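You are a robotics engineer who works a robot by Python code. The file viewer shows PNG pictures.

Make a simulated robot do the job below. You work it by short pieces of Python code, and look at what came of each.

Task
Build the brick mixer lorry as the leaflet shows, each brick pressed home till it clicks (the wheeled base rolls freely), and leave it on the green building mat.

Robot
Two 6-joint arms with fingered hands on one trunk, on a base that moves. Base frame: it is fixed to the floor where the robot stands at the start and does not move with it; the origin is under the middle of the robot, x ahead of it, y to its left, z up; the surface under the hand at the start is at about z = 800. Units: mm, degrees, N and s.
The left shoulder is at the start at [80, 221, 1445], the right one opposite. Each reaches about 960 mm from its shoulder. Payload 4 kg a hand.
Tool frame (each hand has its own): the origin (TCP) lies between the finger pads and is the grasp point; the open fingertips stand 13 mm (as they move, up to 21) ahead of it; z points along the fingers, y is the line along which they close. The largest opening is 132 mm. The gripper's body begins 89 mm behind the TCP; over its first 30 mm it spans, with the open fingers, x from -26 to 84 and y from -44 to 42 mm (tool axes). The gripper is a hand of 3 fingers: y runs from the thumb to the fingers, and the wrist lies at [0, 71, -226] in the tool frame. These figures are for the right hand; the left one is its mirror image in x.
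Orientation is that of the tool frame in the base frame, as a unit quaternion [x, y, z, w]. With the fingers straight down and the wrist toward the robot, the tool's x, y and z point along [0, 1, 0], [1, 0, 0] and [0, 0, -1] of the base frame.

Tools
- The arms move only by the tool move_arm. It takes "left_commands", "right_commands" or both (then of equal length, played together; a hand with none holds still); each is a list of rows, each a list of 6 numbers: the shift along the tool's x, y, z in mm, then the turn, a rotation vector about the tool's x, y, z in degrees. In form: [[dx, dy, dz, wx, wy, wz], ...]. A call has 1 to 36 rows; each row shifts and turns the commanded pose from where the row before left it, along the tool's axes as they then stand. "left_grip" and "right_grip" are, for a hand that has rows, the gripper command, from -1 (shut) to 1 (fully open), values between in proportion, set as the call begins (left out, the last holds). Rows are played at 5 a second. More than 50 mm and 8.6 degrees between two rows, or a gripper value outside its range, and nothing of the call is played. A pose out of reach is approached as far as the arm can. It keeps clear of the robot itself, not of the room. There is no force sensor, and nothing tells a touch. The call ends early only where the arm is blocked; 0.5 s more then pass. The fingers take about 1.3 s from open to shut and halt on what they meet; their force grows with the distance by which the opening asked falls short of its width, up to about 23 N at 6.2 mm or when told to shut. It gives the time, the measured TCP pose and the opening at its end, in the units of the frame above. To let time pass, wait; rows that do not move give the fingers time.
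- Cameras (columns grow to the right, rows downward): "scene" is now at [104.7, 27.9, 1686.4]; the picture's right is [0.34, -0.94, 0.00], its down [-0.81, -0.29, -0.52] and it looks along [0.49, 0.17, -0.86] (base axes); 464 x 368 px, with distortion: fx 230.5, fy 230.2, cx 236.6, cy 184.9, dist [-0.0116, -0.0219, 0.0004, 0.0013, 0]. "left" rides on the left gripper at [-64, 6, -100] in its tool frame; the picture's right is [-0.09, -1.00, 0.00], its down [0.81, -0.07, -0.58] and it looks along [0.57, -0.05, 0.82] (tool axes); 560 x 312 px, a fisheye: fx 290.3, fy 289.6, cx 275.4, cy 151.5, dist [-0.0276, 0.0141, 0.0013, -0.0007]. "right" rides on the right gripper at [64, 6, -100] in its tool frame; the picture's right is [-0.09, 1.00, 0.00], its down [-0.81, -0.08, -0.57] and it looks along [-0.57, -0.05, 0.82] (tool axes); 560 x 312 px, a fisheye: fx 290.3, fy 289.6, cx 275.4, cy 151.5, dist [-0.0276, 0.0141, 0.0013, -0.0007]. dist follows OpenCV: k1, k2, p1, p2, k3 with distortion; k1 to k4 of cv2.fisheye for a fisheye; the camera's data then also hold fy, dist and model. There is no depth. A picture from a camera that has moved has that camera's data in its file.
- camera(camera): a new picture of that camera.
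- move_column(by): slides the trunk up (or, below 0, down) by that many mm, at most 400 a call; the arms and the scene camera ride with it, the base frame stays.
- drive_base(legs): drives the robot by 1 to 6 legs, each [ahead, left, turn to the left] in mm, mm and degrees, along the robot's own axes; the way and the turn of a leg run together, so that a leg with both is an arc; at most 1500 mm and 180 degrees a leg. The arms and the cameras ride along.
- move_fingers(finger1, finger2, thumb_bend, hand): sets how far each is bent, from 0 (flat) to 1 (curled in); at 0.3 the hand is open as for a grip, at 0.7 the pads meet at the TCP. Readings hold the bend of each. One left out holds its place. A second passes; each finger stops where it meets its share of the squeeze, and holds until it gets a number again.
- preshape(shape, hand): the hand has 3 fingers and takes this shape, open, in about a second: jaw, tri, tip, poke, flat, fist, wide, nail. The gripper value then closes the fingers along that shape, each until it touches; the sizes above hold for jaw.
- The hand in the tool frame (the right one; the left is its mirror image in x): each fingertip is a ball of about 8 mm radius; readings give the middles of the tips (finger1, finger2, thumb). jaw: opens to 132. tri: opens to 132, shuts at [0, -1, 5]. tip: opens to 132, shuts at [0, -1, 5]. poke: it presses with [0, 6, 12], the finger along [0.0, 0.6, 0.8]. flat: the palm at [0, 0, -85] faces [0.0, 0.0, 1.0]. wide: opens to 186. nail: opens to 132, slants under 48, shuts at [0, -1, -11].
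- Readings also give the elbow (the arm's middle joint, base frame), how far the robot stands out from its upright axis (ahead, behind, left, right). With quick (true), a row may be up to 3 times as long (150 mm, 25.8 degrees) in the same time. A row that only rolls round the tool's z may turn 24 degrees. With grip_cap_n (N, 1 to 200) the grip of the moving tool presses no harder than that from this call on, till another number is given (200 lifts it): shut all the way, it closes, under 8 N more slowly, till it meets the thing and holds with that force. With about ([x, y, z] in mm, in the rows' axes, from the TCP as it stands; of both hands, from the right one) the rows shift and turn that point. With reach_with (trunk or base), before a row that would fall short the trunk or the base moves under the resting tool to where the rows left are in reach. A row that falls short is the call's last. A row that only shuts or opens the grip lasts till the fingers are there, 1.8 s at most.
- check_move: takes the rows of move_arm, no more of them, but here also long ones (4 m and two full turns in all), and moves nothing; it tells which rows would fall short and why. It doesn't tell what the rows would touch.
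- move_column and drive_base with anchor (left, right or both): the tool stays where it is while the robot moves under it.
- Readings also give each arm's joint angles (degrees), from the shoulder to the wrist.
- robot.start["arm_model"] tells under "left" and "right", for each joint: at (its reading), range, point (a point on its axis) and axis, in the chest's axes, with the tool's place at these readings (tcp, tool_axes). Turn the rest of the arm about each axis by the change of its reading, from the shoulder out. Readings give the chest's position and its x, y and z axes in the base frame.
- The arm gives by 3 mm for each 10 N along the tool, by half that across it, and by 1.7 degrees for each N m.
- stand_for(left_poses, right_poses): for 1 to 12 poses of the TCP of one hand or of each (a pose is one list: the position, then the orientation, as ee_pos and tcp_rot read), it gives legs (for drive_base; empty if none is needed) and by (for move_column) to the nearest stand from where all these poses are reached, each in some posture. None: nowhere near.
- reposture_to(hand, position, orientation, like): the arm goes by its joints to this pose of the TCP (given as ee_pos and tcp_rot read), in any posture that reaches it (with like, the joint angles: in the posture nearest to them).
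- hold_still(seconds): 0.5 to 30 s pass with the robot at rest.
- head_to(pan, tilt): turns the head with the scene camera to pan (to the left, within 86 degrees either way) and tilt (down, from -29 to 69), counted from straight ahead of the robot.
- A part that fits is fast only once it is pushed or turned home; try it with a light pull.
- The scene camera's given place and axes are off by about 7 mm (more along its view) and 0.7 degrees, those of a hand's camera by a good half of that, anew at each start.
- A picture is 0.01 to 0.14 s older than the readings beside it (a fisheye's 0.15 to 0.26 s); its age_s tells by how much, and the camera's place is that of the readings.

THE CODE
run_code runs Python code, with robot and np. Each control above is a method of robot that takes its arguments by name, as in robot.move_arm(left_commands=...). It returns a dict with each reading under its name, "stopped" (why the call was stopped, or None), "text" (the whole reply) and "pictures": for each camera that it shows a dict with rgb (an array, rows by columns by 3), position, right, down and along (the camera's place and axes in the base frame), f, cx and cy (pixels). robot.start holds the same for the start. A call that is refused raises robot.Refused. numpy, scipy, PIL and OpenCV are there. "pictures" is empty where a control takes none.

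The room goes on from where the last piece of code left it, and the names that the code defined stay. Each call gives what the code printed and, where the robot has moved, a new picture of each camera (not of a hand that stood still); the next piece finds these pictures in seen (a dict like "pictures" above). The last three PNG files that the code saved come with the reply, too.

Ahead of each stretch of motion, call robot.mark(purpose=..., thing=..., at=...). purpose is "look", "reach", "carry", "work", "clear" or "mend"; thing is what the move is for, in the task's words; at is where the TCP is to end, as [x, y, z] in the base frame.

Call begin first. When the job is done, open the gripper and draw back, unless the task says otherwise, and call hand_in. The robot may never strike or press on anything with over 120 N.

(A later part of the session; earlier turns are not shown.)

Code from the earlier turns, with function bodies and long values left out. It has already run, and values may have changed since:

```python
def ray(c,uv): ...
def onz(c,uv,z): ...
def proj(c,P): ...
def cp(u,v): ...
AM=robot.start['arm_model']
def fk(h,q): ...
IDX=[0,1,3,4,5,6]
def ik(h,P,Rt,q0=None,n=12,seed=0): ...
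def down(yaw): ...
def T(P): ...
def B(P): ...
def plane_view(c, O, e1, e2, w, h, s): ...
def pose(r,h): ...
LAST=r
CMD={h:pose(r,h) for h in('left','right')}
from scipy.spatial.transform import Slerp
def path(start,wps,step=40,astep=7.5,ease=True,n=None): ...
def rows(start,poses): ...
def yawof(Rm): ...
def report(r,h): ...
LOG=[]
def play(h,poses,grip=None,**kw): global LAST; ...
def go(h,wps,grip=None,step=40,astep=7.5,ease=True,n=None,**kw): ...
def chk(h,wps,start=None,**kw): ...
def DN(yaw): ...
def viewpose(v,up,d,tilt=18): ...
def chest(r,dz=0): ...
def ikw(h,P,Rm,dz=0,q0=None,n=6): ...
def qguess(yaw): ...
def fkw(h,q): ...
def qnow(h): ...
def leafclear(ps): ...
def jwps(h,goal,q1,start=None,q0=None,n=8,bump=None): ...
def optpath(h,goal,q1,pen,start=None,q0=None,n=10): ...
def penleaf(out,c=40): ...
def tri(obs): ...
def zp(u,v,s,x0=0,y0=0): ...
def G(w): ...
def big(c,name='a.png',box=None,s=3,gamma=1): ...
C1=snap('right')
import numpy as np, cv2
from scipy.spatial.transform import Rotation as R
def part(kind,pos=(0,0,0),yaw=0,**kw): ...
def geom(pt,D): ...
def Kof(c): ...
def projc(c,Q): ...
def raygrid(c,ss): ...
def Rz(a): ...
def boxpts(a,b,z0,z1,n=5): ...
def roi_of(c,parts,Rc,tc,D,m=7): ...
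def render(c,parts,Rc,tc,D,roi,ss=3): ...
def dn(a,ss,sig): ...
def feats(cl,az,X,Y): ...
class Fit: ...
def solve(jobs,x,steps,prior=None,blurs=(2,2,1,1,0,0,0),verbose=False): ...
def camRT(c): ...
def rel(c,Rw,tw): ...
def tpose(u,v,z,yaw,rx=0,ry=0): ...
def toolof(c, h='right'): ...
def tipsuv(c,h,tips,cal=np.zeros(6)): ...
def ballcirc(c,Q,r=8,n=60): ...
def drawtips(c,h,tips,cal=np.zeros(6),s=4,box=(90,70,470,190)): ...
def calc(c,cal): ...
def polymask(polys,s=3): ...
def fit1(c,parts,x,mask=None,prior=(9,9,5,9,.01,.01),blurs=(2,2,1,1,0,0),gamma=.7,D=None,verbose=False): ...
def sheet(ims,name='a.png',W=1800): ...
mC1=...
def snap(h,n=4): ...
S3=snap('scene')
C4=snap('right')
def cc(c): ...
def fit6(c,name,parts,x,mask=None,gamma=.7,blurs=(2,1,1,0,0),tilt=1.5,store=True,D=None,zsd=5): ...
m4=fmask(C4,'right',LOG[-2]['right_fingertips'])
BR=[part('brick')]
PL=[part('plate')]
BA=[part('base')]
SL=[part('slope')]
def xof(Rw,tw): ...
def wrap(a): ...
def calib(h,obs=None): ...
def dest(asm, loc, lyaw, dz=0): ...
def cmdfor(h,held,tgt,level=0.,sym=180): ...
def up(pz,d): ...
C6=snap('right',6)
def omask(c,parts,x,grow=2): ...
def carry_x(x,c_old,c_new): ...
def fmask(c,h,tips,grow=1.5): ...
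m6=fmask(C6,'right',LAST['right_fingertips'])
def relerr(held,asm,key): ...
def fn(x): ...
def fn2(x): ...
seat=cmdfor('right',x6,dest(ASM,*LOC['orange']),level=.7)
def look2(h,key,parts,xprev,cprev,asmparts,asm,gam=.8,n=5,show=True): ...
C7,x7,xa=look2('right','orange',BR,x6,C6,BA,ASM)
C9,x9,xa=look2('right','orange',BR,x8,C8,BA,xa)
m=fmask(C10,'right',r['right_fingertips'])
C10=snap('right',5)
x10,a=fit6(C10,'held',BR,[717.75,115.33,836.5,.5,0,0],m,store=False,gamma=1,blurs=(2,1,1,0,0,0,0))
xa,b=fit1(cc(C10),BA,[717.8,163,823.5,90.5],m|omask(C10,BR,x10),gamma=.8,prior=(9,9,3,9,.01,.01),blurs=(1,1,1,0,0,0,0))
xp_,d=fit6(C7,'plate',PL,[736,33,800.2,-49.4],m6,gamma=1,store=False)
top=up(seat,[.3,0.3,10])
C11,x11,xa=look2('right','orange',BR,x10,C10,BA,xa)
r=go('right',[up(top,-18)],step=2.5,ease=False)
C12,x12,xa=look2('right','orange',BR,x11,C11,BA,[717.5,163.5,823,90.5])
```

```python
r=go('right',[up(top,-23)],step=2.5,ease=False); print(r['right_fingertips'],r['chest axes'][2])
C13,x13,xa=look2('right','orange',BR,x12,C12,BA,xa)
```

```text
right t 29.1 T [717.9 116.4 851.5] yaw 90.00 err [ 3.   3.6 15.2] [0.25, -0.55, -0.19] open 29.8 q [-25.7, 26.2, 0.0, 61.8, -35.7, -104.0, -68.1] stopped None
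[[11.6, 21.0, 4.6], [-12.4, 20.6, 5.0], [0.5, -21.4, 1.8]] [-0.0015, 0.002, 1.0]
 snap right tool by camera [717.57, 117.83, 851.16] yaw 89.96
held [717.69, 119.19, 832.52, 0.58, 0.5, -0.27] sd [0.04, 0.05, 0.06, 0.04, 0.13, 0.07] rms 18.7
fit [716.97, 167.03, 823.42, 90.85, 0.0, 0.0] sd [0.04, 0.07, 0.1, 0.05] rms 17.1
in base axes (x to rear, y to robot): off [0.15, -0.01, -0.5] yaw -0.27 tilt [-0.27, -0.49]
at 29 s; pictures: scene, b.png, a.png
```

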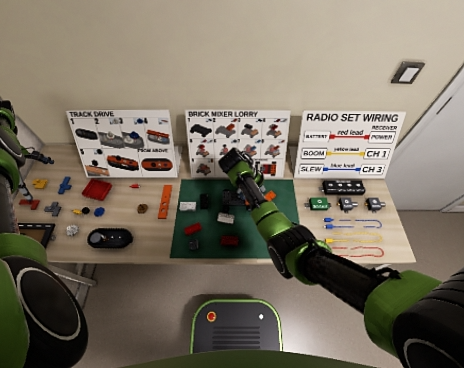

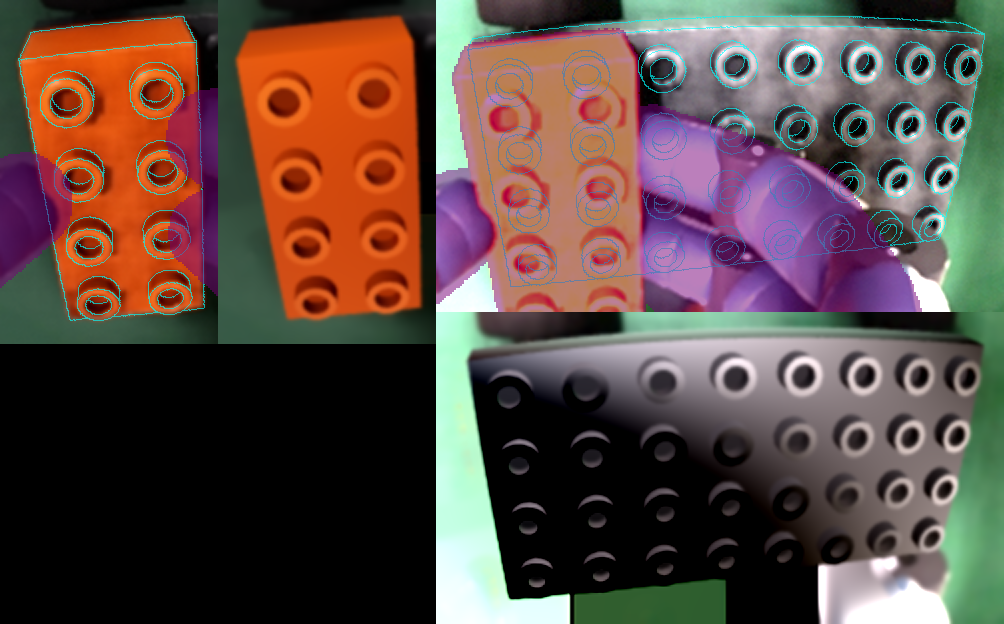

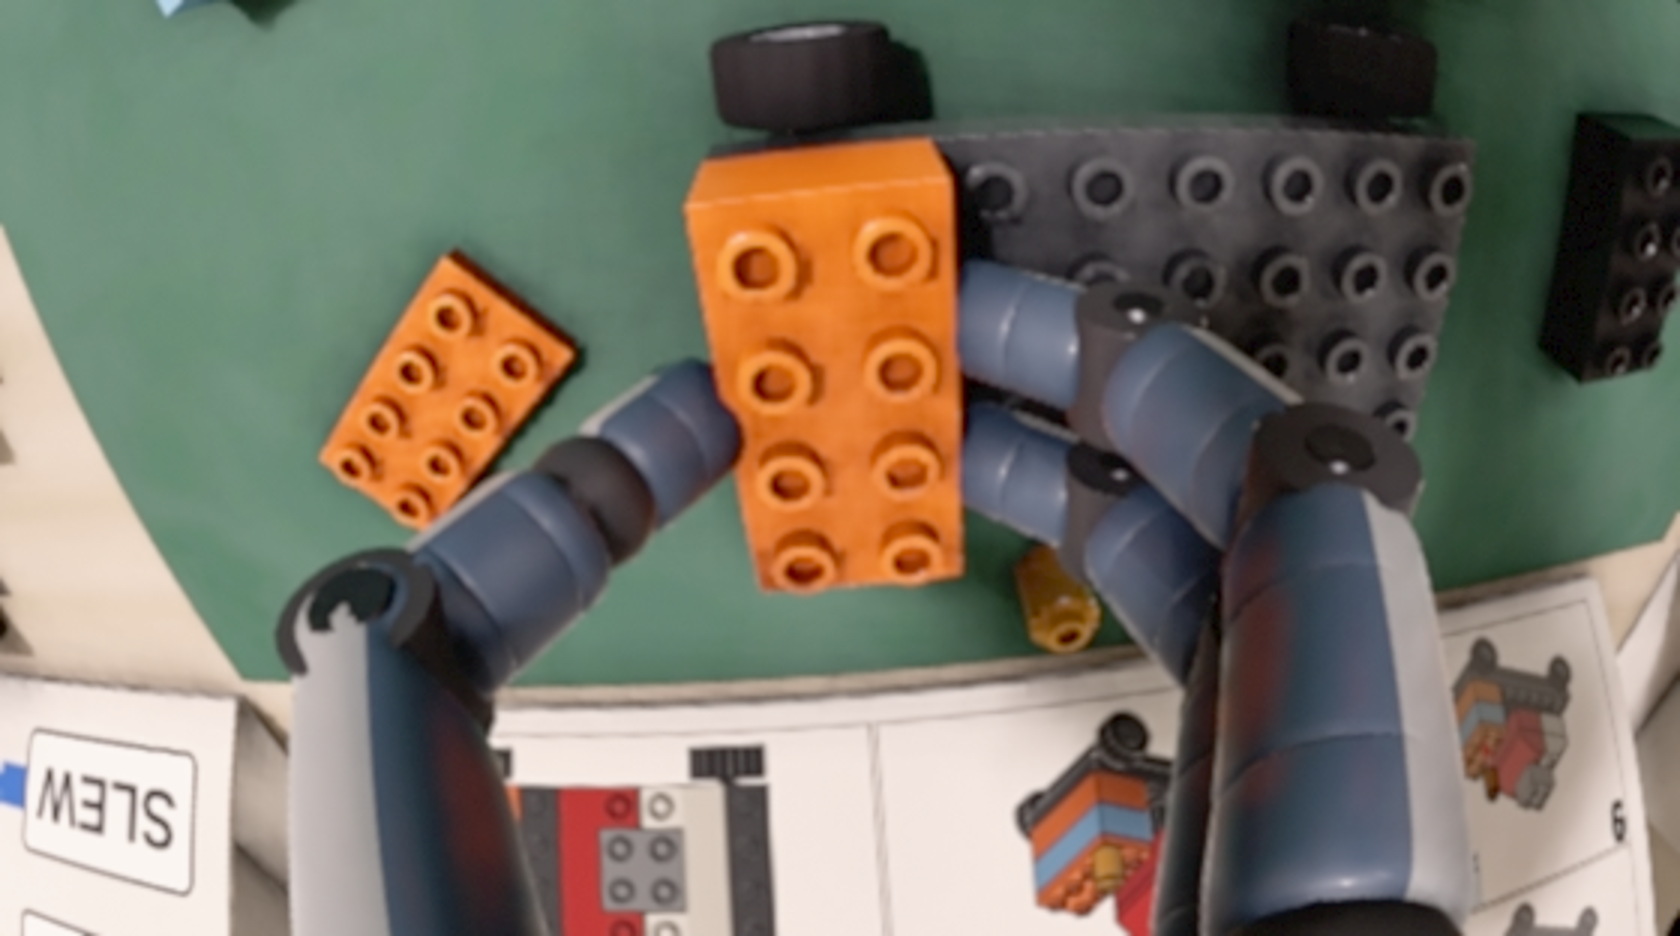

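```python
r=go('right',[up(top,-2)],step=7,ease=False); print(r['right_fingertips'],r['chest axes'][2])
C14=snap('right',5); m=fmask(C14,'right',r['right_fingertips'])
x14,a=fit6(C14,'held',BR,carry_x(x13,C13,C14),m,store=False,gamma=1,blurs=(2,2,1,1,0,0,0))
xa14,b=fit6(C14,'base',BA,carry_x(xa,C13,C14),m|omask(C14,BR,x14),store=False,gamma=.8,blurs=(3,2,2,1,1,0,0,0)); relerr(x14,xa14,'orange')
xp_,d=fit6(C14,'plate',PL,[736,33,800.2,-49.4],m,gamma=1,store=False,blurs=(2,2,1,1,0,0))
sheet([a,b,d],'b.png'); big(C14,gamma=.6)
```

```text
right t 30.5 T [716.7 114.8 857.7] yaw 90.00 err [1.8 2.  0.4] [-0.06, -0.06, -0.19] open 28.9 q [-25.9, 25.4, 0.0, 64.7, -36.3, -106.0, -69.3] stopped None
[[11.6, 21.0, 4.6], [-12.5, 22.6, 6.0], [0.5, -21.4, 1.8]] [0.0028, 0.0025, 1.0]
 snap right tool by camera [717.46, 115.81, 858.45] yaw 89.92
held [717.65, 116.65, 838.04, 0.49, -2.06, 0.54] sd [0.04, 0.05, 0.06, 0.04, 0.14, 0.08] rms 18.7
base [717.23, 164.32, 826.65, 90.53, -2.58, -0.55] sd [0.06, 0.08, 0.16, 0.05, 0.13, 0.17] rms 16.1
in base axes (x to rear, y to robot): off [-0.14, -0.08, -0.37] yaw -0.01 tilt [1.09, -0.53]
plate [736.44, 32.17, 801.78, -49.34, -0.26, 0.12] sd [0.07, 0.08, 0.12, 0.08, 0.17, 0.21] rms 19.1
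at 30 s; pictures: scene, right, left, b.png, a.png
```

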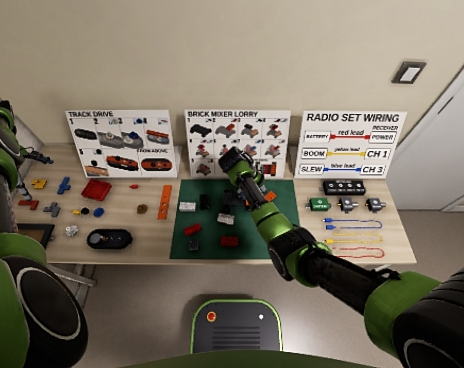

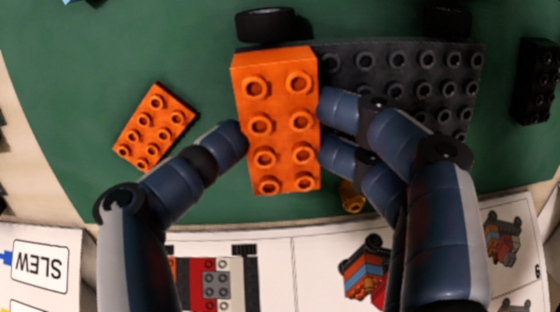

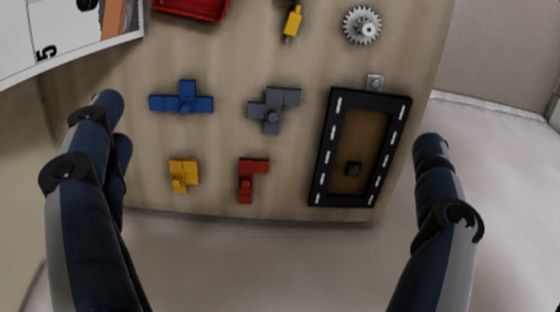

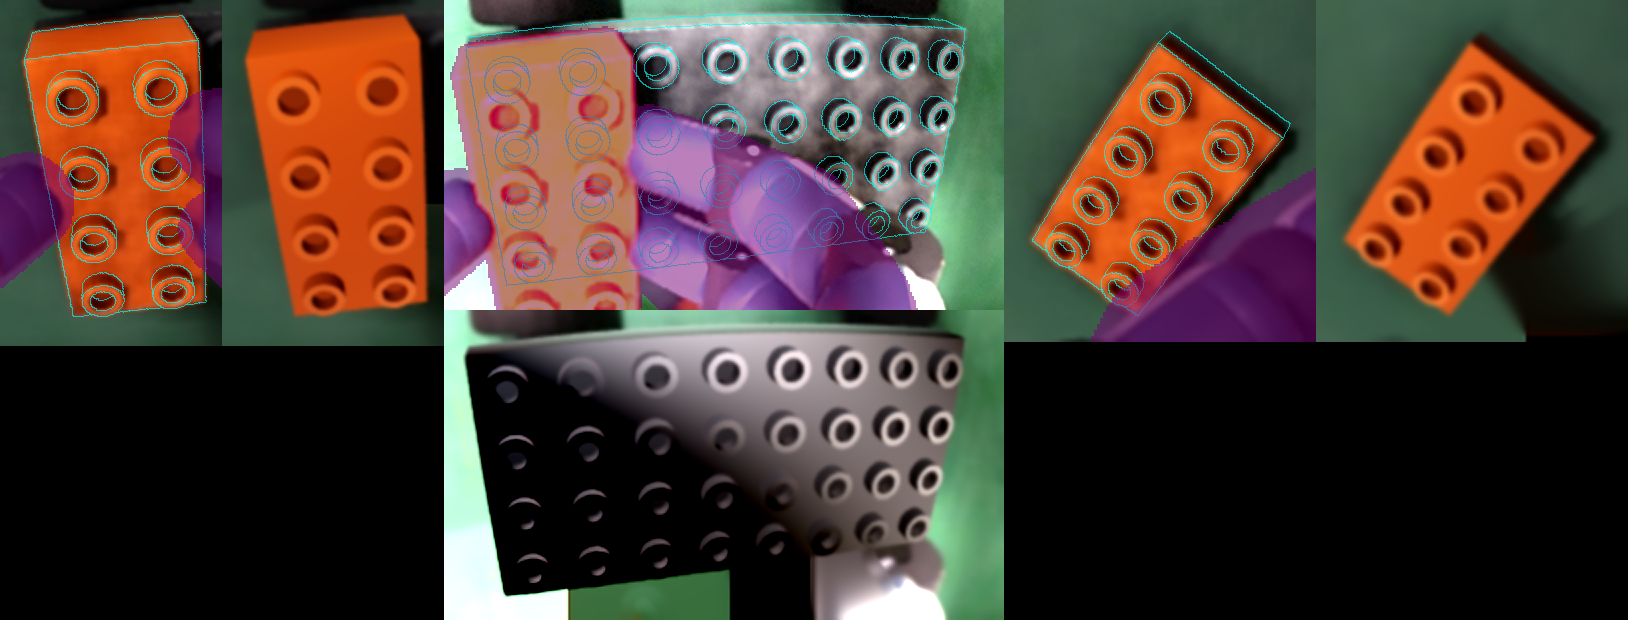

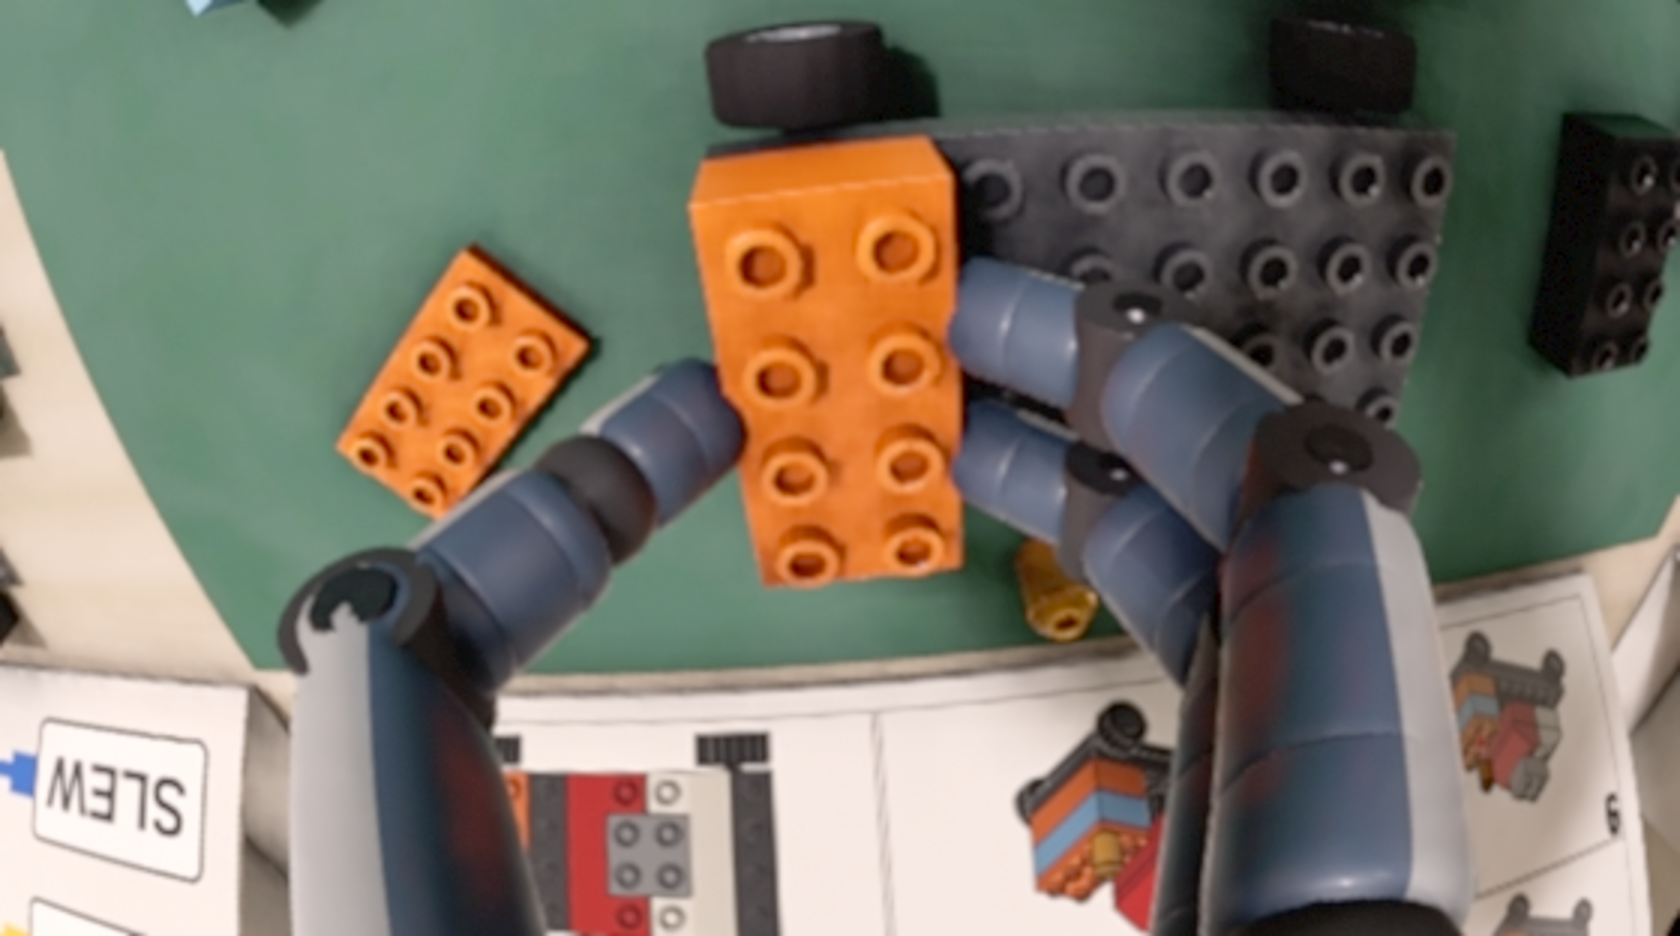

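```python
ims=[]
xk,a=fit1(cc(C6),BR,[712,312,800.5,0],m6,gamma=.5,prior=(9,9,1,9,.01,.01),blurs=(3,2,2,1,1,0,0)); ims.append(a)
xr,a=fit1(cc(C1),BR,[537,202,800.5,88],mC1,prior=(9,9,1,9,.01,.01),blurs=(3,2,2,1,1,0,0)); ims.append(a)
print(T(onz(cc(C4),[zp(*x,3) for x in [(1465,250),(1650,352)]],802)),T(onz(cc(C4),[zp(*x,3) for x in [(1445,462),(1615,505)]],820)))
xw,a=fit1(cc(C4),SL,[633,216,800.5,-100],m4,prior=(9,9,1,9,.01,.01),blurs=(3,2,2,1,1,0,0)); ims.append(a)
sheet(ims)
def sp(u,v,z=818): return T(onz(S3,zp(u,v,9,170,165),z))[0]
for k,uv in dict(white1=[(92,338),(233,340),(228,398),(84,396)],black=[(268,266),(335,262),(343,390),(272,392)],red1=[(127,588),(260,520),(285,565),(150,635)],grey=[(172,680),(252,678),(250,755),(172,758)],red2=[(462,640),(614,648),(610,722),(457,714)],yel=[(616,165)]).items():
    q=np.array([sp(*x) for x in uv]); print(k,q[:,:2].tolist().__repr__()[:0],q.mean(0),q[:,:2].round().tolist())
def qgl(yaw): return [20,30,0,60,20,-90,(360-yaw-25)*.95]
print(LAST['left_joint angles'])
for k,(u,v,z,yw) in dict(black=(716,312,822,272),blackhi=(716,312,880,272),pl=(717,180,855,180),plhi=(717,180,950,180),red2=(537,202,822,268),red2hi=(537,202,870,268),white1=(688,380,822,270),white1hi=(688,380,880,270),wsl=(633,216,818,260),wslhi=(633,216,870,260),grey=(525,338,820,182),blue=(606,13,820,199),bluepl=(717,116,880,180)).items():
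    s=ikw('left',B([u,v,z]),DN(yw),n=8); print(k,[x[IDX].round().astype(int).tolist() for x in s if x[5]<0])
```

```text
fit [713.79, 312.84, 798.93, 5.51, 0.0, 0.0] sd [0.07, 0.15, 0.12, 0.16] rms 12.9
fit [540.56, 199.7, 799.47, 85.87, 0.0, 0.0] sd [0.09, 0.19, 0.26, 0.17] rms 13.1
[[612.6 186.8 802. ]
 [626.9 257.9 802. ]] [[644.9 182.6 820. ]
 [655.2 244.1 820. ]]
fit [634.05, 214.44, 800.62, -101.72, 0.0, 0.0] sd [0.07, 0.11, 0.09, 0.12] rms 20.1
white1  [695.3 377.6 818. ] [[711.0, 411.0], [710.0, 344.0], [680.0, 344.0], [681.0, 411.0]]
black  [717.4 311.2 818. ] [[750.0, 331.0], [753.0, 299.0], [684.0, 291.0], [683.0, 324.0]]
red1  [592.3 345.2 818. ] [[587.0, 380.0], [619.0, 324.0], [598.0, 311.0], [565.0, 367.0]]
grey  [528.9 336.5 818. ] [[545.0, 355.0], [546.0, 321.0], [513.0, 319.0], [511.0, 352.0]]
red2  [545.4 198.5 818. ] [[564.0, 231.0], [560.0, 165.0], [527.0, 167.0], [531.0, 232.0]]
yel  [808.3 163.4 818. ] [[808.0, 163.0]]
[41.7, 73.5, 0.0, 3.5, -26.5, -107.4, -42.8]
black [[-17, 21, 64, -38, -99, -73]]
blackhi [[-17, 20, 75, -39, -107, -79]]
pl []
plhi []
red2 [[-40, 3, 89, -34, -115, -60]]
red2hi []
white1 [[-10, 13, 76, -40, -96, -82]]
white1hi [[-10, 13, 86, -41, -103, -88]]
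wsl [[-32, 13, 76, -38, -103, -72]]
wslhi [[-32, 12, 86, -39, -110, -78]]
grey []
blue [[-52, 20, 66, -39, -75, -102]]
bluepl []
at 30 s; pictures: a.png
```

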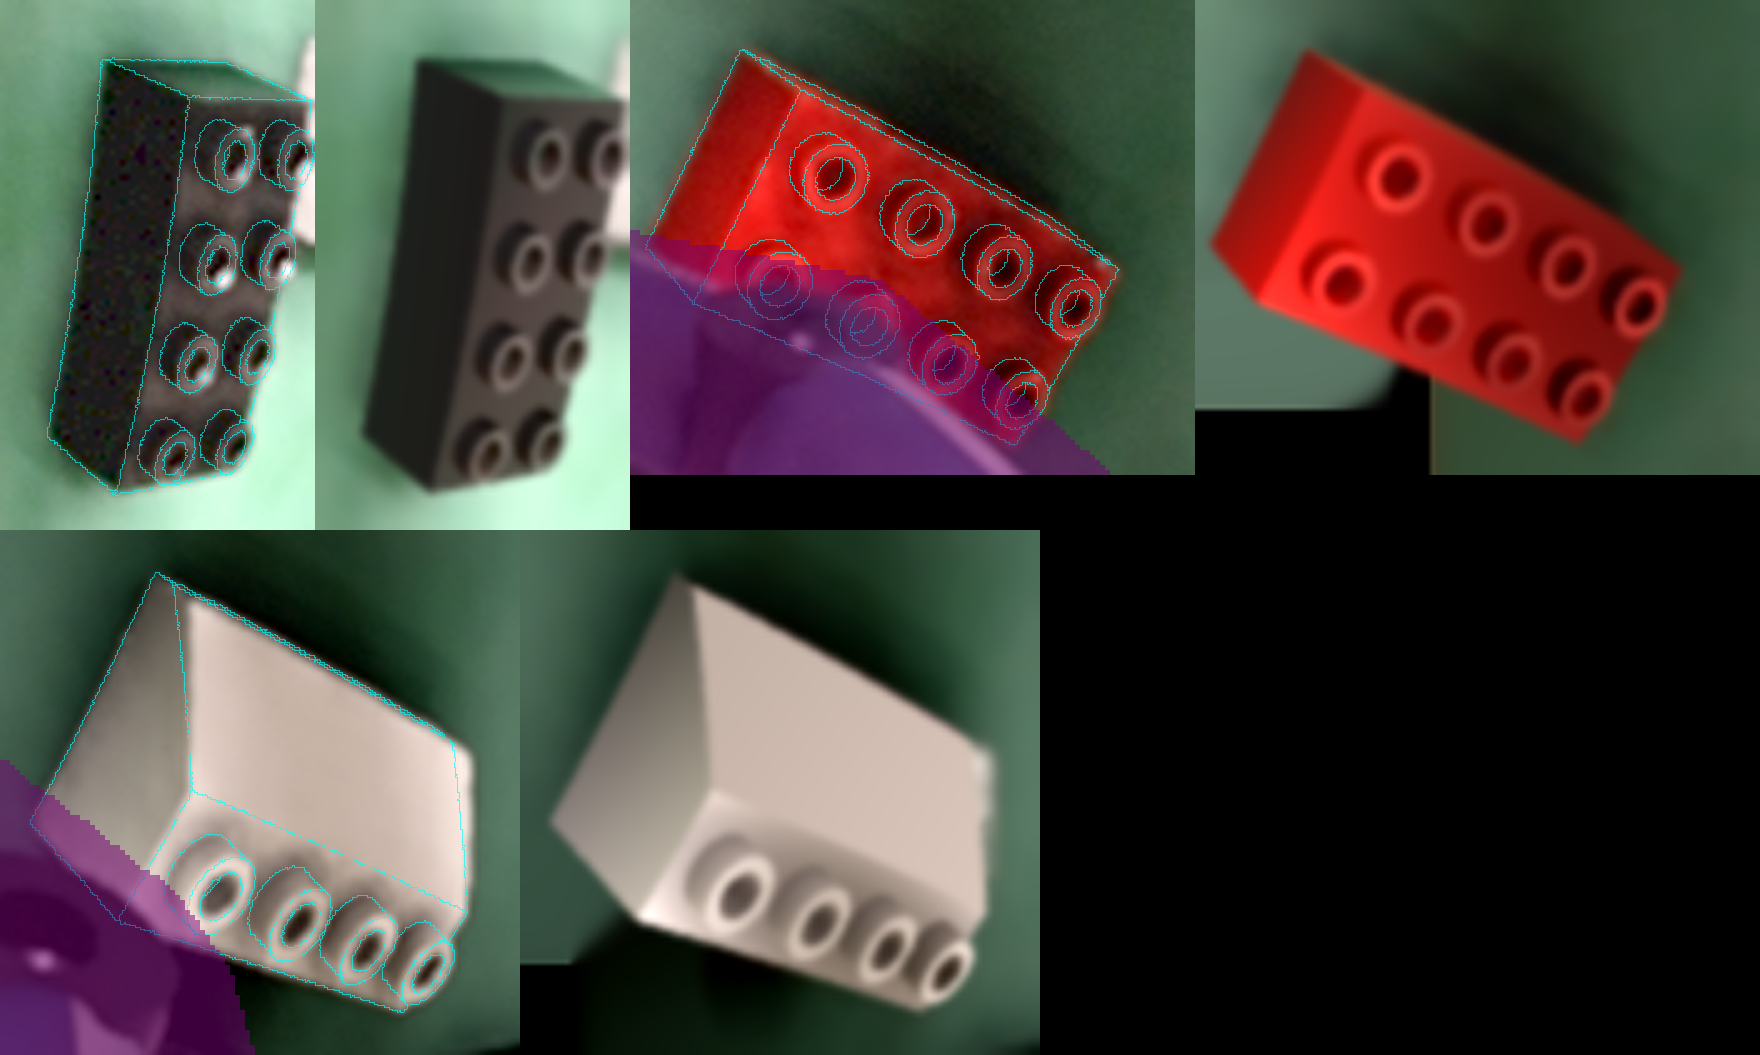

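```python
def iks(h,P,Rm,dz=0):
    c,Cx=chest(LAST,dz); p_=Cx.T@(P-c); sh=np.array(AM[h]['point'][0]); rad=np.degrees(np.arctan2(p_[1]-sh[1],p_[0]-sh[0]))
    rel_=wrap(yawof(Rm)-rad); sg=1 if h=='left' else -1
    q0=[sg*rad,20,0,70,sg*30*np.sign(rel_),-85,sg*rel_*.85]
    s=ik(h,p_,Cx.T@Rm,q0); return s[0] if s else None
for k,(u,v,z,yw) in dict(black=(718,313,822,275.5),pl=(717,180,855,180),plhi=(717,180,950,180),grey=(525,338,820,182),grey2=(525,338,820,272),bluepl=(717,116,880,180)).items():
    print(k,iks('left',B([u,v,z]),DN(yw)))
for k,(u,v,z,yw) in dict(red2=(540,200,822,176),red2hi=(540,200,880,176),redpl=(717,164,875,90),redplhi=(717,164,895,90),rs=(588,347,818,120),rshi=(588,347,870,120),rspl=(717,164,890,180),rsplhi=(717,164,930,180),grey=(525,338,822,180),plate=(735,32,815,130),platepl=(717,116,890,180),yel=(803,165,820,150),yelpl=(693,108,900,150),park=(600,-20,900,150)).items():
    print('R',k,iks('right',B([u,v,z]),DN(yw)))
```

```text
black [ -16.3   22.5    0.    62.6  -37.3 -100.   -70. ]
pl [ -26.5   13.1    0.    81.8  -19.4  -59.5 -149. ]
plhi [ -26.5   14.7    0.    95.5  -17.3  -74.1 -154.2]
grey [ -13.   -22.9    0.   112.5  -12.3  -51.3 -160.6]
grey2 [ -22.    -9.1    0.   101.4  -37.9 -107.   -72.7]
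bluepl [ -33.1   18.3    0.    78.7  -23.   -63.8 -142.9]
R red2 [ -47.1   -4.3    0.    97.   -32.5  -68.5 -123.4]
R red2hi [ -47.1   -4.1    0.   106.5  -30.9  -76.8 -128.7]
R redpl [ -30.6   31.     0.    58.1  -35.6 -108.4  -65.1]
R redplhi [ -30.6   30.6    0.    62.1  -36.4 -111.3  -67.3]
R rs [-55.   33.4   0.   44.3 -35.8 -95.9 -62.9]
R rshi [ -55.    30.5    0.    58.   -37.  -104.6  -69.5]
R rspl [ -27.6   14.     0.    86.4  -19.1  -65.  -149.9]
R rsplhi [ -27.6   14.8    0.    92.   -18.3  -71.1 -152.1]
R grey [ -60.1   11.2    0.    78.9  -36.   -71.4 -113.8]
R plate [ -16.9   16.3    0.    70.6  -38.2  -73.  -106.2]
R platepl [ -22.2   10.9    0.    90.6  -15.6  -64.5 -155.8]
R yel [ -26.4   35.5    0.    40.9  -39.   -58.3 -107.9]
R yelpl [ -26.1   10.7    0.    92.5  -32.8  -80.  -124.9]
R park [ -12.6   -9.1    0.   114.8  -26.7  -75.7 -137.8]
at 30 s; pictures: none, as the robot has not moved
```

```python
def play2(pl,pr,gl=None,gr=None,dl=0,dr=0,dry=False):
    global LAST
    pl=[CMD['left']]*dl+list(pl); pr=[CMD['right']]*dr+list(pr); n=max(len(pl),len(pr)); pl=pl+[pl[-1]]*(n-len(pl)); pr=pr+[pr[-1]]*(n-len(pr))
    a=dict(left_commands=rows(CMD['left'],pl),right_commands=rows(CMD['right'],pr))
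    if dry: print(n,robot.check_move(**a)['text']); return
    if gl is not None: a['left_grip']=gl
    if gr is not None: a['right_grip']=gr
    r=robot.move_arm(**a); CMD['left']=pl[-1]; CMD['right']=pr[-1]; LAST=r; LOG.append(r); report(r,'left'); report(r,'right')
    if r['stopped']: print(r['text'])
    return r
CMD['left']=pose(LAST,'left')
HK=(B([719,313.5,885]),DN(275.5)); qK=iks('left',*HK)
def pen2(out): return np.r_[penleaf(out,60),np.maximum(0,884-np.array([P[2] for P,_ in out]))]
wl,qs=optpath('left',HK,qK,pen2); print(qs,np.array([T(x[0]) for x in wl]))
PLf=path(CMD['left'],wl)
rest=up(top,-6)
WR=(B([570,30,895]),DN(150))
PRt=path(rest,[up(rest,[0,0,18]),(rest[0]+B([-25,-12,38]),DN(102)),WR],step=30)
print([None if iks('right',*x) is None else iks('right',*x)[5].round() for x in PRt])
sv=CMD['right']; CMD['right']=rest; CMD['right']=sv
play2(PLf,[rest]*2+PRt,dry=True)
```

```text
[[  37.4   65.5    0.    15.   -29.5 -109.3  -49.8]
 [  32.9   57.6    0.    26.5  -32.2 -110.9  -56.5]
 [  28.1   49.6    0.    38.1  -34.5 -112.   -62.5]
 [  23.    42.     0.    49.1  -36.3 -112.6  -67.7]
 [  17.4   35.1    0.    59.   -37.6 -112.6  -71.9]
 [  11.3   29.4    0.    67.   -38.3 -112.1  -74.8]
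 [   4.9   25.3    0.    72.4  -38.8 -111.4  -76.6]
 [  -2.    22.9    0.    75.1  -39.  -110.5  -77.4]
 [  -9.    21.8    0.    75.5  -39.  -109.6  -77.5]
 [ -16.2   21.6    0.    74.6  -39.1 -108.7  -77.1]] [[ 706.5  814.3 1004.5]
 [ 723.3  770.9  978. ]
 [ 733.3  721.7  954.8]
 [ 737.5  667.8  935.9]
 [ 737.4  611.   921.9]
 [ 735.   552.9  912.1]
 [ 732.4  494.2  905. ]
 [ 730.1  434.9  898.7]
 [ 726.7  374.5  892. ]
 [ 719.   313.5  885. ]]
[np.float64(-107.0), np.float64(-107.0), np.float64(-105.0), np.float64(-102.0), np.float64(-99.0), np.float64(-95.0), np.float64(-91.0), np.float64(-87.0), np.float64(-82.0), np.float64(-80.0)]
17 left hand would fall short: row 4, 5, 6, 7, 8, 9, 10, 11, 16, 17 (row 4: joint 3 at its end (1 is at the shoulder); short by 36.0 mm and 6.0 degrees; the last pose is in reach with the trunk moved by -50.0 mm; with reach_with the robot looks for a place from which the rows are in reach)
left fingertips at the last pose, as now bent (base frame): [[657.0, 358.0, 881.0], [680.0, 364.0, 881.0], [629.0, 505.0, 883.0]]
right fingertips at the last pose, as now bent (base frame): [[533.0, 127.0, 890.0], [541.0, 150.0, 889.0], [577.0, 124.0, 893.0]]
at 30 s; pictures: scene
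```

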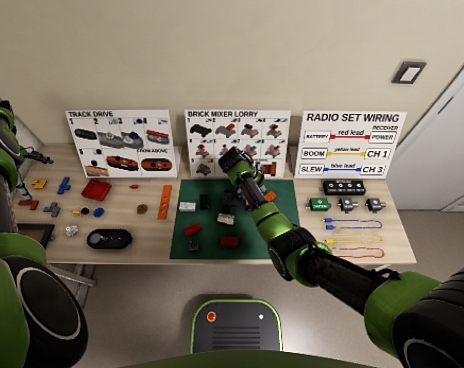

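```python
print(T(fkw('left',qnow('left'))[0]),T(CMD['left'][0]))
print(robot.check_move(left_commands=rows(CMD['left'],PLf))['text'])
q=qnow('left')
for P,Rm in PLf:
    s=ikw('left',P,Rm,q0=q); q=s[0] if s else q; print(T(P),round(yawof(Rm)),T(Rm[:,2]*100),s)
print(robot.check_move(left_commands=rows(CMD['left'],[HK]))['text'])
```

```text
[ 677.   849.1 1036.5] [ 681.8  851.  1033.6]
left hand would fall short: row 4, 5, 6, 7, 8, 9, 10, 11, 16, 17 (row 4: joint 3 at its end (1 is at the shoulder); short by 36.0 mm and 6.0 degrees; the last pose is in reach with the trunk moved by -50.0 mm; with reach_with the robot looks for a place from which the rows are in reach)
left fingertips at the last pose, as now bent (base frame): [[657.0, 358.0, 881.0], [680.0, 364.0, 881.0], [629.0, 505.0, 883.0]]
[ 692.9  836.8 1021.4] -4 [  -1.2   -1.2 -100. ] []
[ 708.2  810.9 1002.2] -10 [  -2.3   -2.1 -100. ] []
[719.9 782.  984.1] -16 [ -3.4  -2.7 -99.9] []
[728.2 751.1 967.9] -22 [ -4.2  -2.9 -99.9] []
[733.7 718.6 953.5] -28 [ -4.7  -2.9 -99.8] []
[736.7 685.  941.2] -33 [ -4.6  -2.6 -99.9] []
[737.8 650.6 931.1] -39 [ -4.3  -2.2 -99.9] []
[737.5 615.6 922.8] -44 [ -3.6  -1.8 -99.9] []
[736.3 580.3 916.3] -49 [  -2.7   -1.4 -100. ] []
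[734.7 544.8 911. ] -54 [  -1.8   -1.1 -100. ] []
[733.1 509.2 906.7] -59 [  -1.    -0.9 -100. ] []
[731.6 473.5 902.7] -64 [  -0.4   -0.7 -100. ] []
[730.3 437.8 899. ] -69 [   0.1   -0.6 -100. ] []
[728.7 402.1 895.1] -73 [   0.2   -0.5 -100. ] []
[725.9 366.6 891.1] -78 [   0.2   -0.3 -100. ] []
[721.6 331.2 887.1] -82 [   0.1   -0.1 -100. ] []
[719.  313.5 885. ] -84 [   0.   -0. -100.] []
left hand would fall short: row 1 (row 1: joint 3 at its end (1 is at the shoulder); short by 555.0 mm and 84.0 degrees; the last pose is in reach with the trunk moved by -50.0 mm; with reach_with the robot looks for a place from which the rows are in reach)
left fingertips at the last pose, as now bent (base frame): [[657.0, 358.0, 881.0], [680.0, 364.0, 882.0], [629.0, 504.0, 883.0]]
at 30 s; pictures: scene
```

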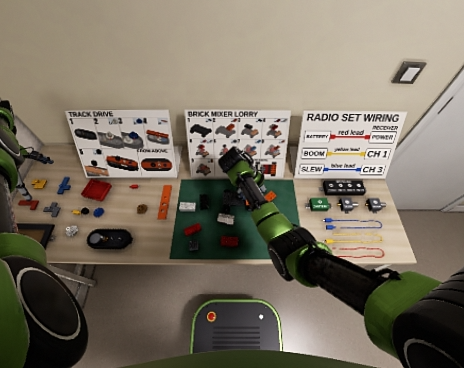

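```python
q0=qnow('left')
for j4 in (2,4,8,12,16,20,24,30):
    q=q0.copy(); q[3]=j4; pts=fk('left',q)[2]; print(j4,np.linalg.norm(pts[5]-pts[1]).round(1),end='; ')
print()
wlin=jwps('left',HK,qK,n=12); print(np.array([T(x[0]) for x in wlin]).round().tolist(),leafclear(wlin))
for name,w_ in (('lin',wlin),('opt',wl)):
  for n in (17,22):
    ps=path(CMD['left'],w_,n=n); print(name,n,robot.check_move(left_commands=rows(CMD['left'],ps))['text'].split('\n')[0][:220])
```

```text
2 718.2; 4 719.2; 8 720.5; 12 721.0; 16 720.6; 20 719.3; 24 717.1; 30 712.2; 
[[718.0, 812.0, 1015.0], [748.0, 769.0, 997.0], [773.0, 723.0, 979.0], [791.0, 674.0, 963.0], [803.0, 625.0, 948.0], [809.0, 574.0, 934.0], [807.0, 525.0, 922.0], [800.0, 476.0, 911.0], [787.0, 430.0, 902.0], [769.0, 388.0, 894.0], [746.0, 348.0, 889.0], [719.0, 313.0, 885.0]] [147, 112, 84, 62, 47, 39, 38, 44, 56, 74, 97, 125]
lin 17 left hand would fall short: row 17 (row 17: the arm would meet the other arm; short by 17.0 mm and 3.0 degrees; the last pose is in reach with the trunk moved by -50.0 mm; with reach_with the robot looks for a place from
lin 22 left hand would fall short: row 21, 22 (row 21: the arm would meet the other arm; short by 4.0 mm and 1.0 degrees; the last pose is in reach with the trunk moved by -50.0 mm; with reach_with the robot looks for a place f
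opt 17 left hand would fall short: row 4, 5, 6, 7, 8, 9, 10, 11, 16, 17 (row 4: joint 3 at its end (1 is at the shoulder); short by 36.0 mm and 6.0 degrees; the last pose is in reach with the trunk moved by -50.0 mm; with reach
opt 22 left hand would fall short: row 21, 22 (row 21: the arm would meet the other arm; short by 3.0 mm and 0.0 degrees; the last pose is in reach with the trunk moved by -50.0 mm; with reach_with the robot looks for a place f
at 30 s; pictures: scene
```

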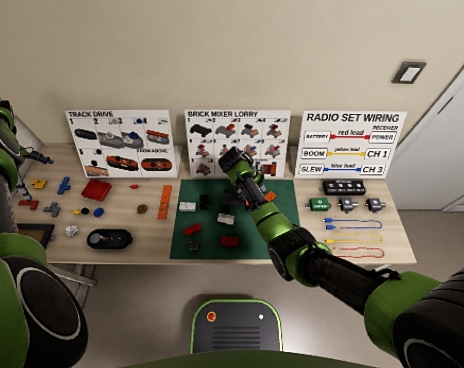

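```python
wlin=jwps('left',HK,qK,n=10)
wm=[((a[0]+b[0])/2,Slerp([0,1],R.from_matrix([a[1],b[1]]))(.5).as_matrix()) for a,b in zip(wlin,wl)]
PLf=path(CMD['left'],wm,n=20); print(leafclear(wm))
txt=robot.check_move(left_commands=rows(CMD['left'],PLf))['text']; print(txt[:200])
if 'row 20 (' in txt or 'row 19, 20 (' in txt:
    robot.mark(purpose="clear",thing="orange 2x4 brick",at=WR[0].round().tolist())
    r=play('right',[rest])
    robot.mark(purpose="reach",thing="black 2x4 brick",at=B([719,313.5,822]).round().tolist())
    r=play2(PLf,PRt,gl=G(46),gr=G(58),dr=2)
    L1=snap('left',5); big(L1,gamma=.6); print(r['left_fingertips'])
```

```text
[145, 112, 87, 72, 66, 67, 75, 87, 103, 125]
left hand would fall short: row 20 (row 20: the arm would meet the other arm; short by 15.0 mm and 2.0 degrees; the last pose is in reach with the trunk moved by -50.0 mm; with reach_with the robot lo
right t 31.0 T [716.3 114.2 855.2] yaw 90.00 err [1.4 1.4 1.9] [0.17, -0.08, -0.19] open 28.9 q [-25.7, 25.4, 0.0, 64.0, -36.1, -105.3, -69.0] stopped None
left t 33.0 T [750.7 742.8 971.5] yaw -21.23 err [ 31.7 429.3  86.5] [-0.53, 1.83, 63.27] open 40.0 q [29.5, 68.9, 0.0, 2.2, -29.7, -99.0, -48.5] stopped None
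right t 33.0 T [670.1  91.  894.9] yaw 111.11 err [100.1  61.   -0.1] [-0.11, -0.31, -38.89] open 57.4 q [-26.9, 12.5, 0.0, 89.3, -41.2, -102.5, -93.2] stopped None
 snap left tool by camera [749.95, 741.96, 972.89] yaw -21.13
[[-12.1, 27.7, 4.1], [12.5, 27.7, 3.7], [0.3, -26.2, 3.2]]
at 33 s; pictures: scene, right, left, a.png
```

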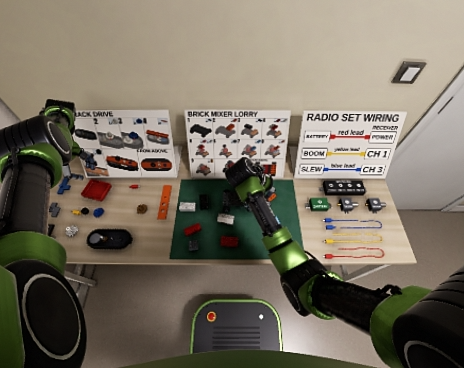

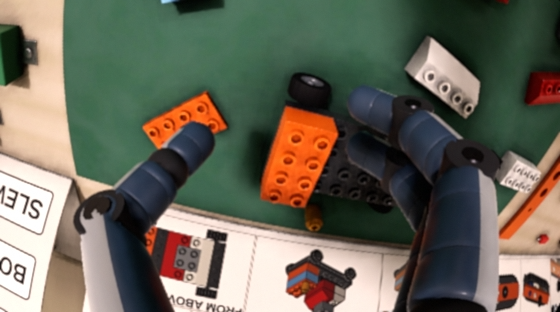

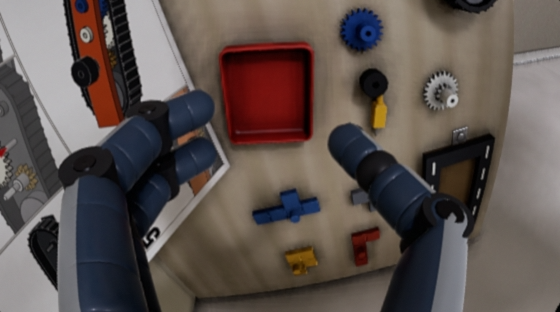

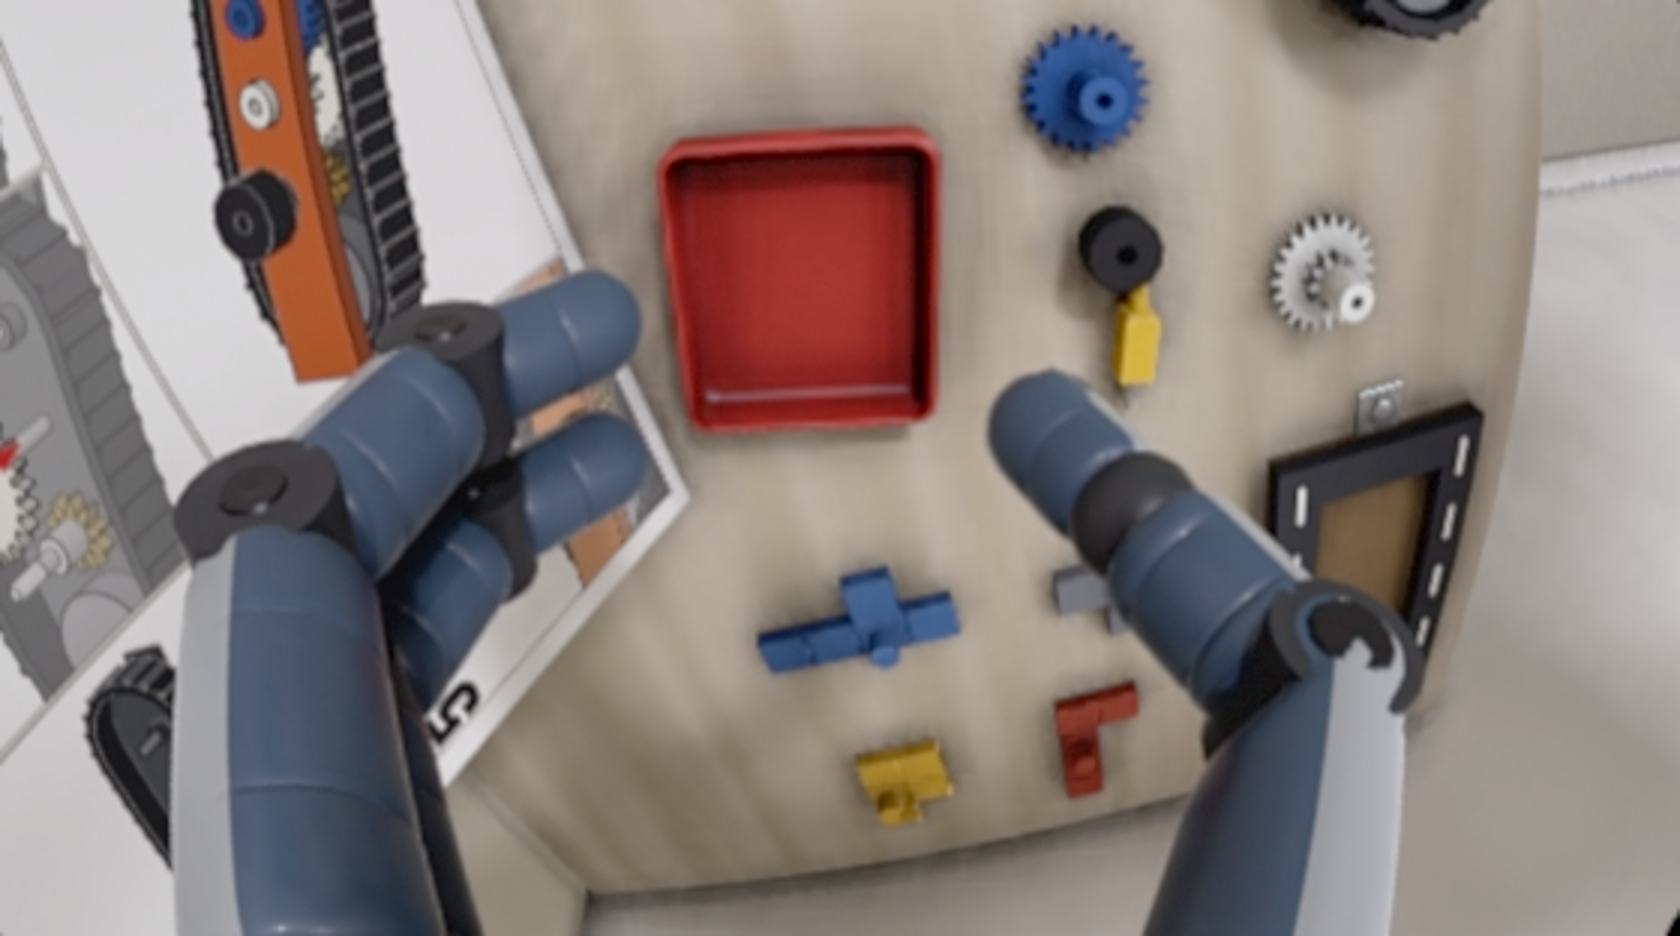

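```python
print(LAST['text'][:600])
CMD['left']=pose(LAST,'left'); CMD['right']=pose(LAST,'right')
wlin=jwps('left',HK,qK,n=12); print(np.array([T(x[0]) for x in wlin]).round().tolist(),leafclear(wlin))
```

```text
time: 33.0
left_ee_pos: [608.8, 862.9, 971.5]
left_tcp_rot: [0.772, 0.635, -0.015, 0.005]
left_opening: 40.0
left_shape: jaw
left_bend: [0.58, 0.58, 0.59]
left_fingertips: [[-12.1, 27.7, 4.1], [12.5, 27.7, 3.7], [0.3, -26.2, 3.2]]
left_joint angles: [29.5, 68.9, 0.0, 2.2, -29.7, -99.0, -48.5]
left_elbow: [439.5, 653.8, 1347.0]
left hand out of reach, approached as far as the arm can: row 6 (row 6: joint 3 at its end (1 is at the shoulder); short by 31.0 mm and 5.0 degrees)
right_ee_pos: [643.8, 207.1, 894.9]
right_tcp_rot: [-0.269, 0.963, -0.002, 0.002]
right_opening: 57.4
right_shape: jaw
rig
[[772.0, 708.0, 958.0], [789.0, 671.0, 946.0], [802.0, 633.0, 934.0], [810.0, 594.0, 924.0], [813.0, 555.0, 914.0], [812.0, 515.0, 906.0], [806.0, 477.0, 899.0], [796.0, 440.0, 893.0], [782.0, 404.0, 889.0], [764.0, 371.0, 886.0], [743.0, 341.0, 885.0], [719.0, 313.0, 885.0]] [74, 55, 41, 32, 27, 28, 34, 44, 58, 77, 99, 125]
at 33 s; pictures: none, as the robot has not moved
```

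```python
Mid=(B([742,620,930]),DN(-46)); qM=iks('left',*Mid); print(qM)
w_=jwps('left',Mid,qM,n=6); print(np.array([T(x[0]) for x in w_]).round().tolist(),leafclear(w_))
robot.mark(purpose="reach",thing="black 2x4 brick",at=B([719,313.5,822]).round().tolist())
r=robot.reposture_to(hand='left',position=Mid[0].tolist(),orientation=R.from_matrix(Mid[1]).as_quat().tolist(),like=qM.tolist())
LAST=r; CMD['left']=Mid; report(r,'left')
PLf=path(CMD['left'],[(B([730,450,900]),DN(-69)),HK]); PRt=path(CMD['right'],[WR],step=30)
print([None if iks('left',*x) is None else iks('left',*x)[5].round() for x in PLf])
if r['left_joint angles'][3]>25 and all(iks('left',*x) is not None for x in PLf):
    r=play2(PLf,PRt,gl=G(47))
    L1=snap('left',5); big(L1,gamma=.6); print(r['left_fingertips'])
```

```text
[  17.9   35.1    0.    60.3  -38.1 -110.7  -72.9]
[[762.0, 727.0, 959.0], [769.0, 709.0, 948.0], [770.0, 689.0, 940.0], [766.0, 667.0, 934.0], [757.0, 644.0, 931.0], [742.0, 620.0, 930.0]] [82, 73, 69, 72, 80, 95]
left t 36.1 T [742.2 619.2 930.4] yaw -46.10 err [ 0.2 -0.8  0.4] [-0.22, -0.07, -0.1] open 46.4 q [17.9, 34.1, 0.0, 62.5, -38.2, -111.5, -73.6] stopped None
[np.float64(-111.0), np.float64(-111.0), np.float64(-110.0), np.float64(-110.0), np.float64(-110.0), np.float64(-109.0), np.float64(-109.0), np.float64(-109.0), np.float64(-108.0)]
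left t 39.1 T [718.  311.5 884.5] yaw -84.11 err [-1.  -2.  -0.5] [-0.22, 0.35, 0.38] open 47.4 q [-16.5, 21.3, 0.0, 75.3, -38.9, -109.4, -76.9] stopped None
right t 39.1 T [571.3  29.4 892.6] yaw 150.11 err [ 1.3 -0.6 -2.4] [0.26, -0.01, 0.11] open 57.4 q [-23.1, -11.8, 0.0, 116.2, -31.4, -79.3, -128.0] stopped None
 snap left tool by camera [718.29, 312.78, 885.19] yaw -84.18
[[-12.5, 31.0, 5.4], [11.9, 31.1, 5.5], [-0.4, -32.2, 3.5]]
at 39 s; pictures: scene, right, left, a.png
```

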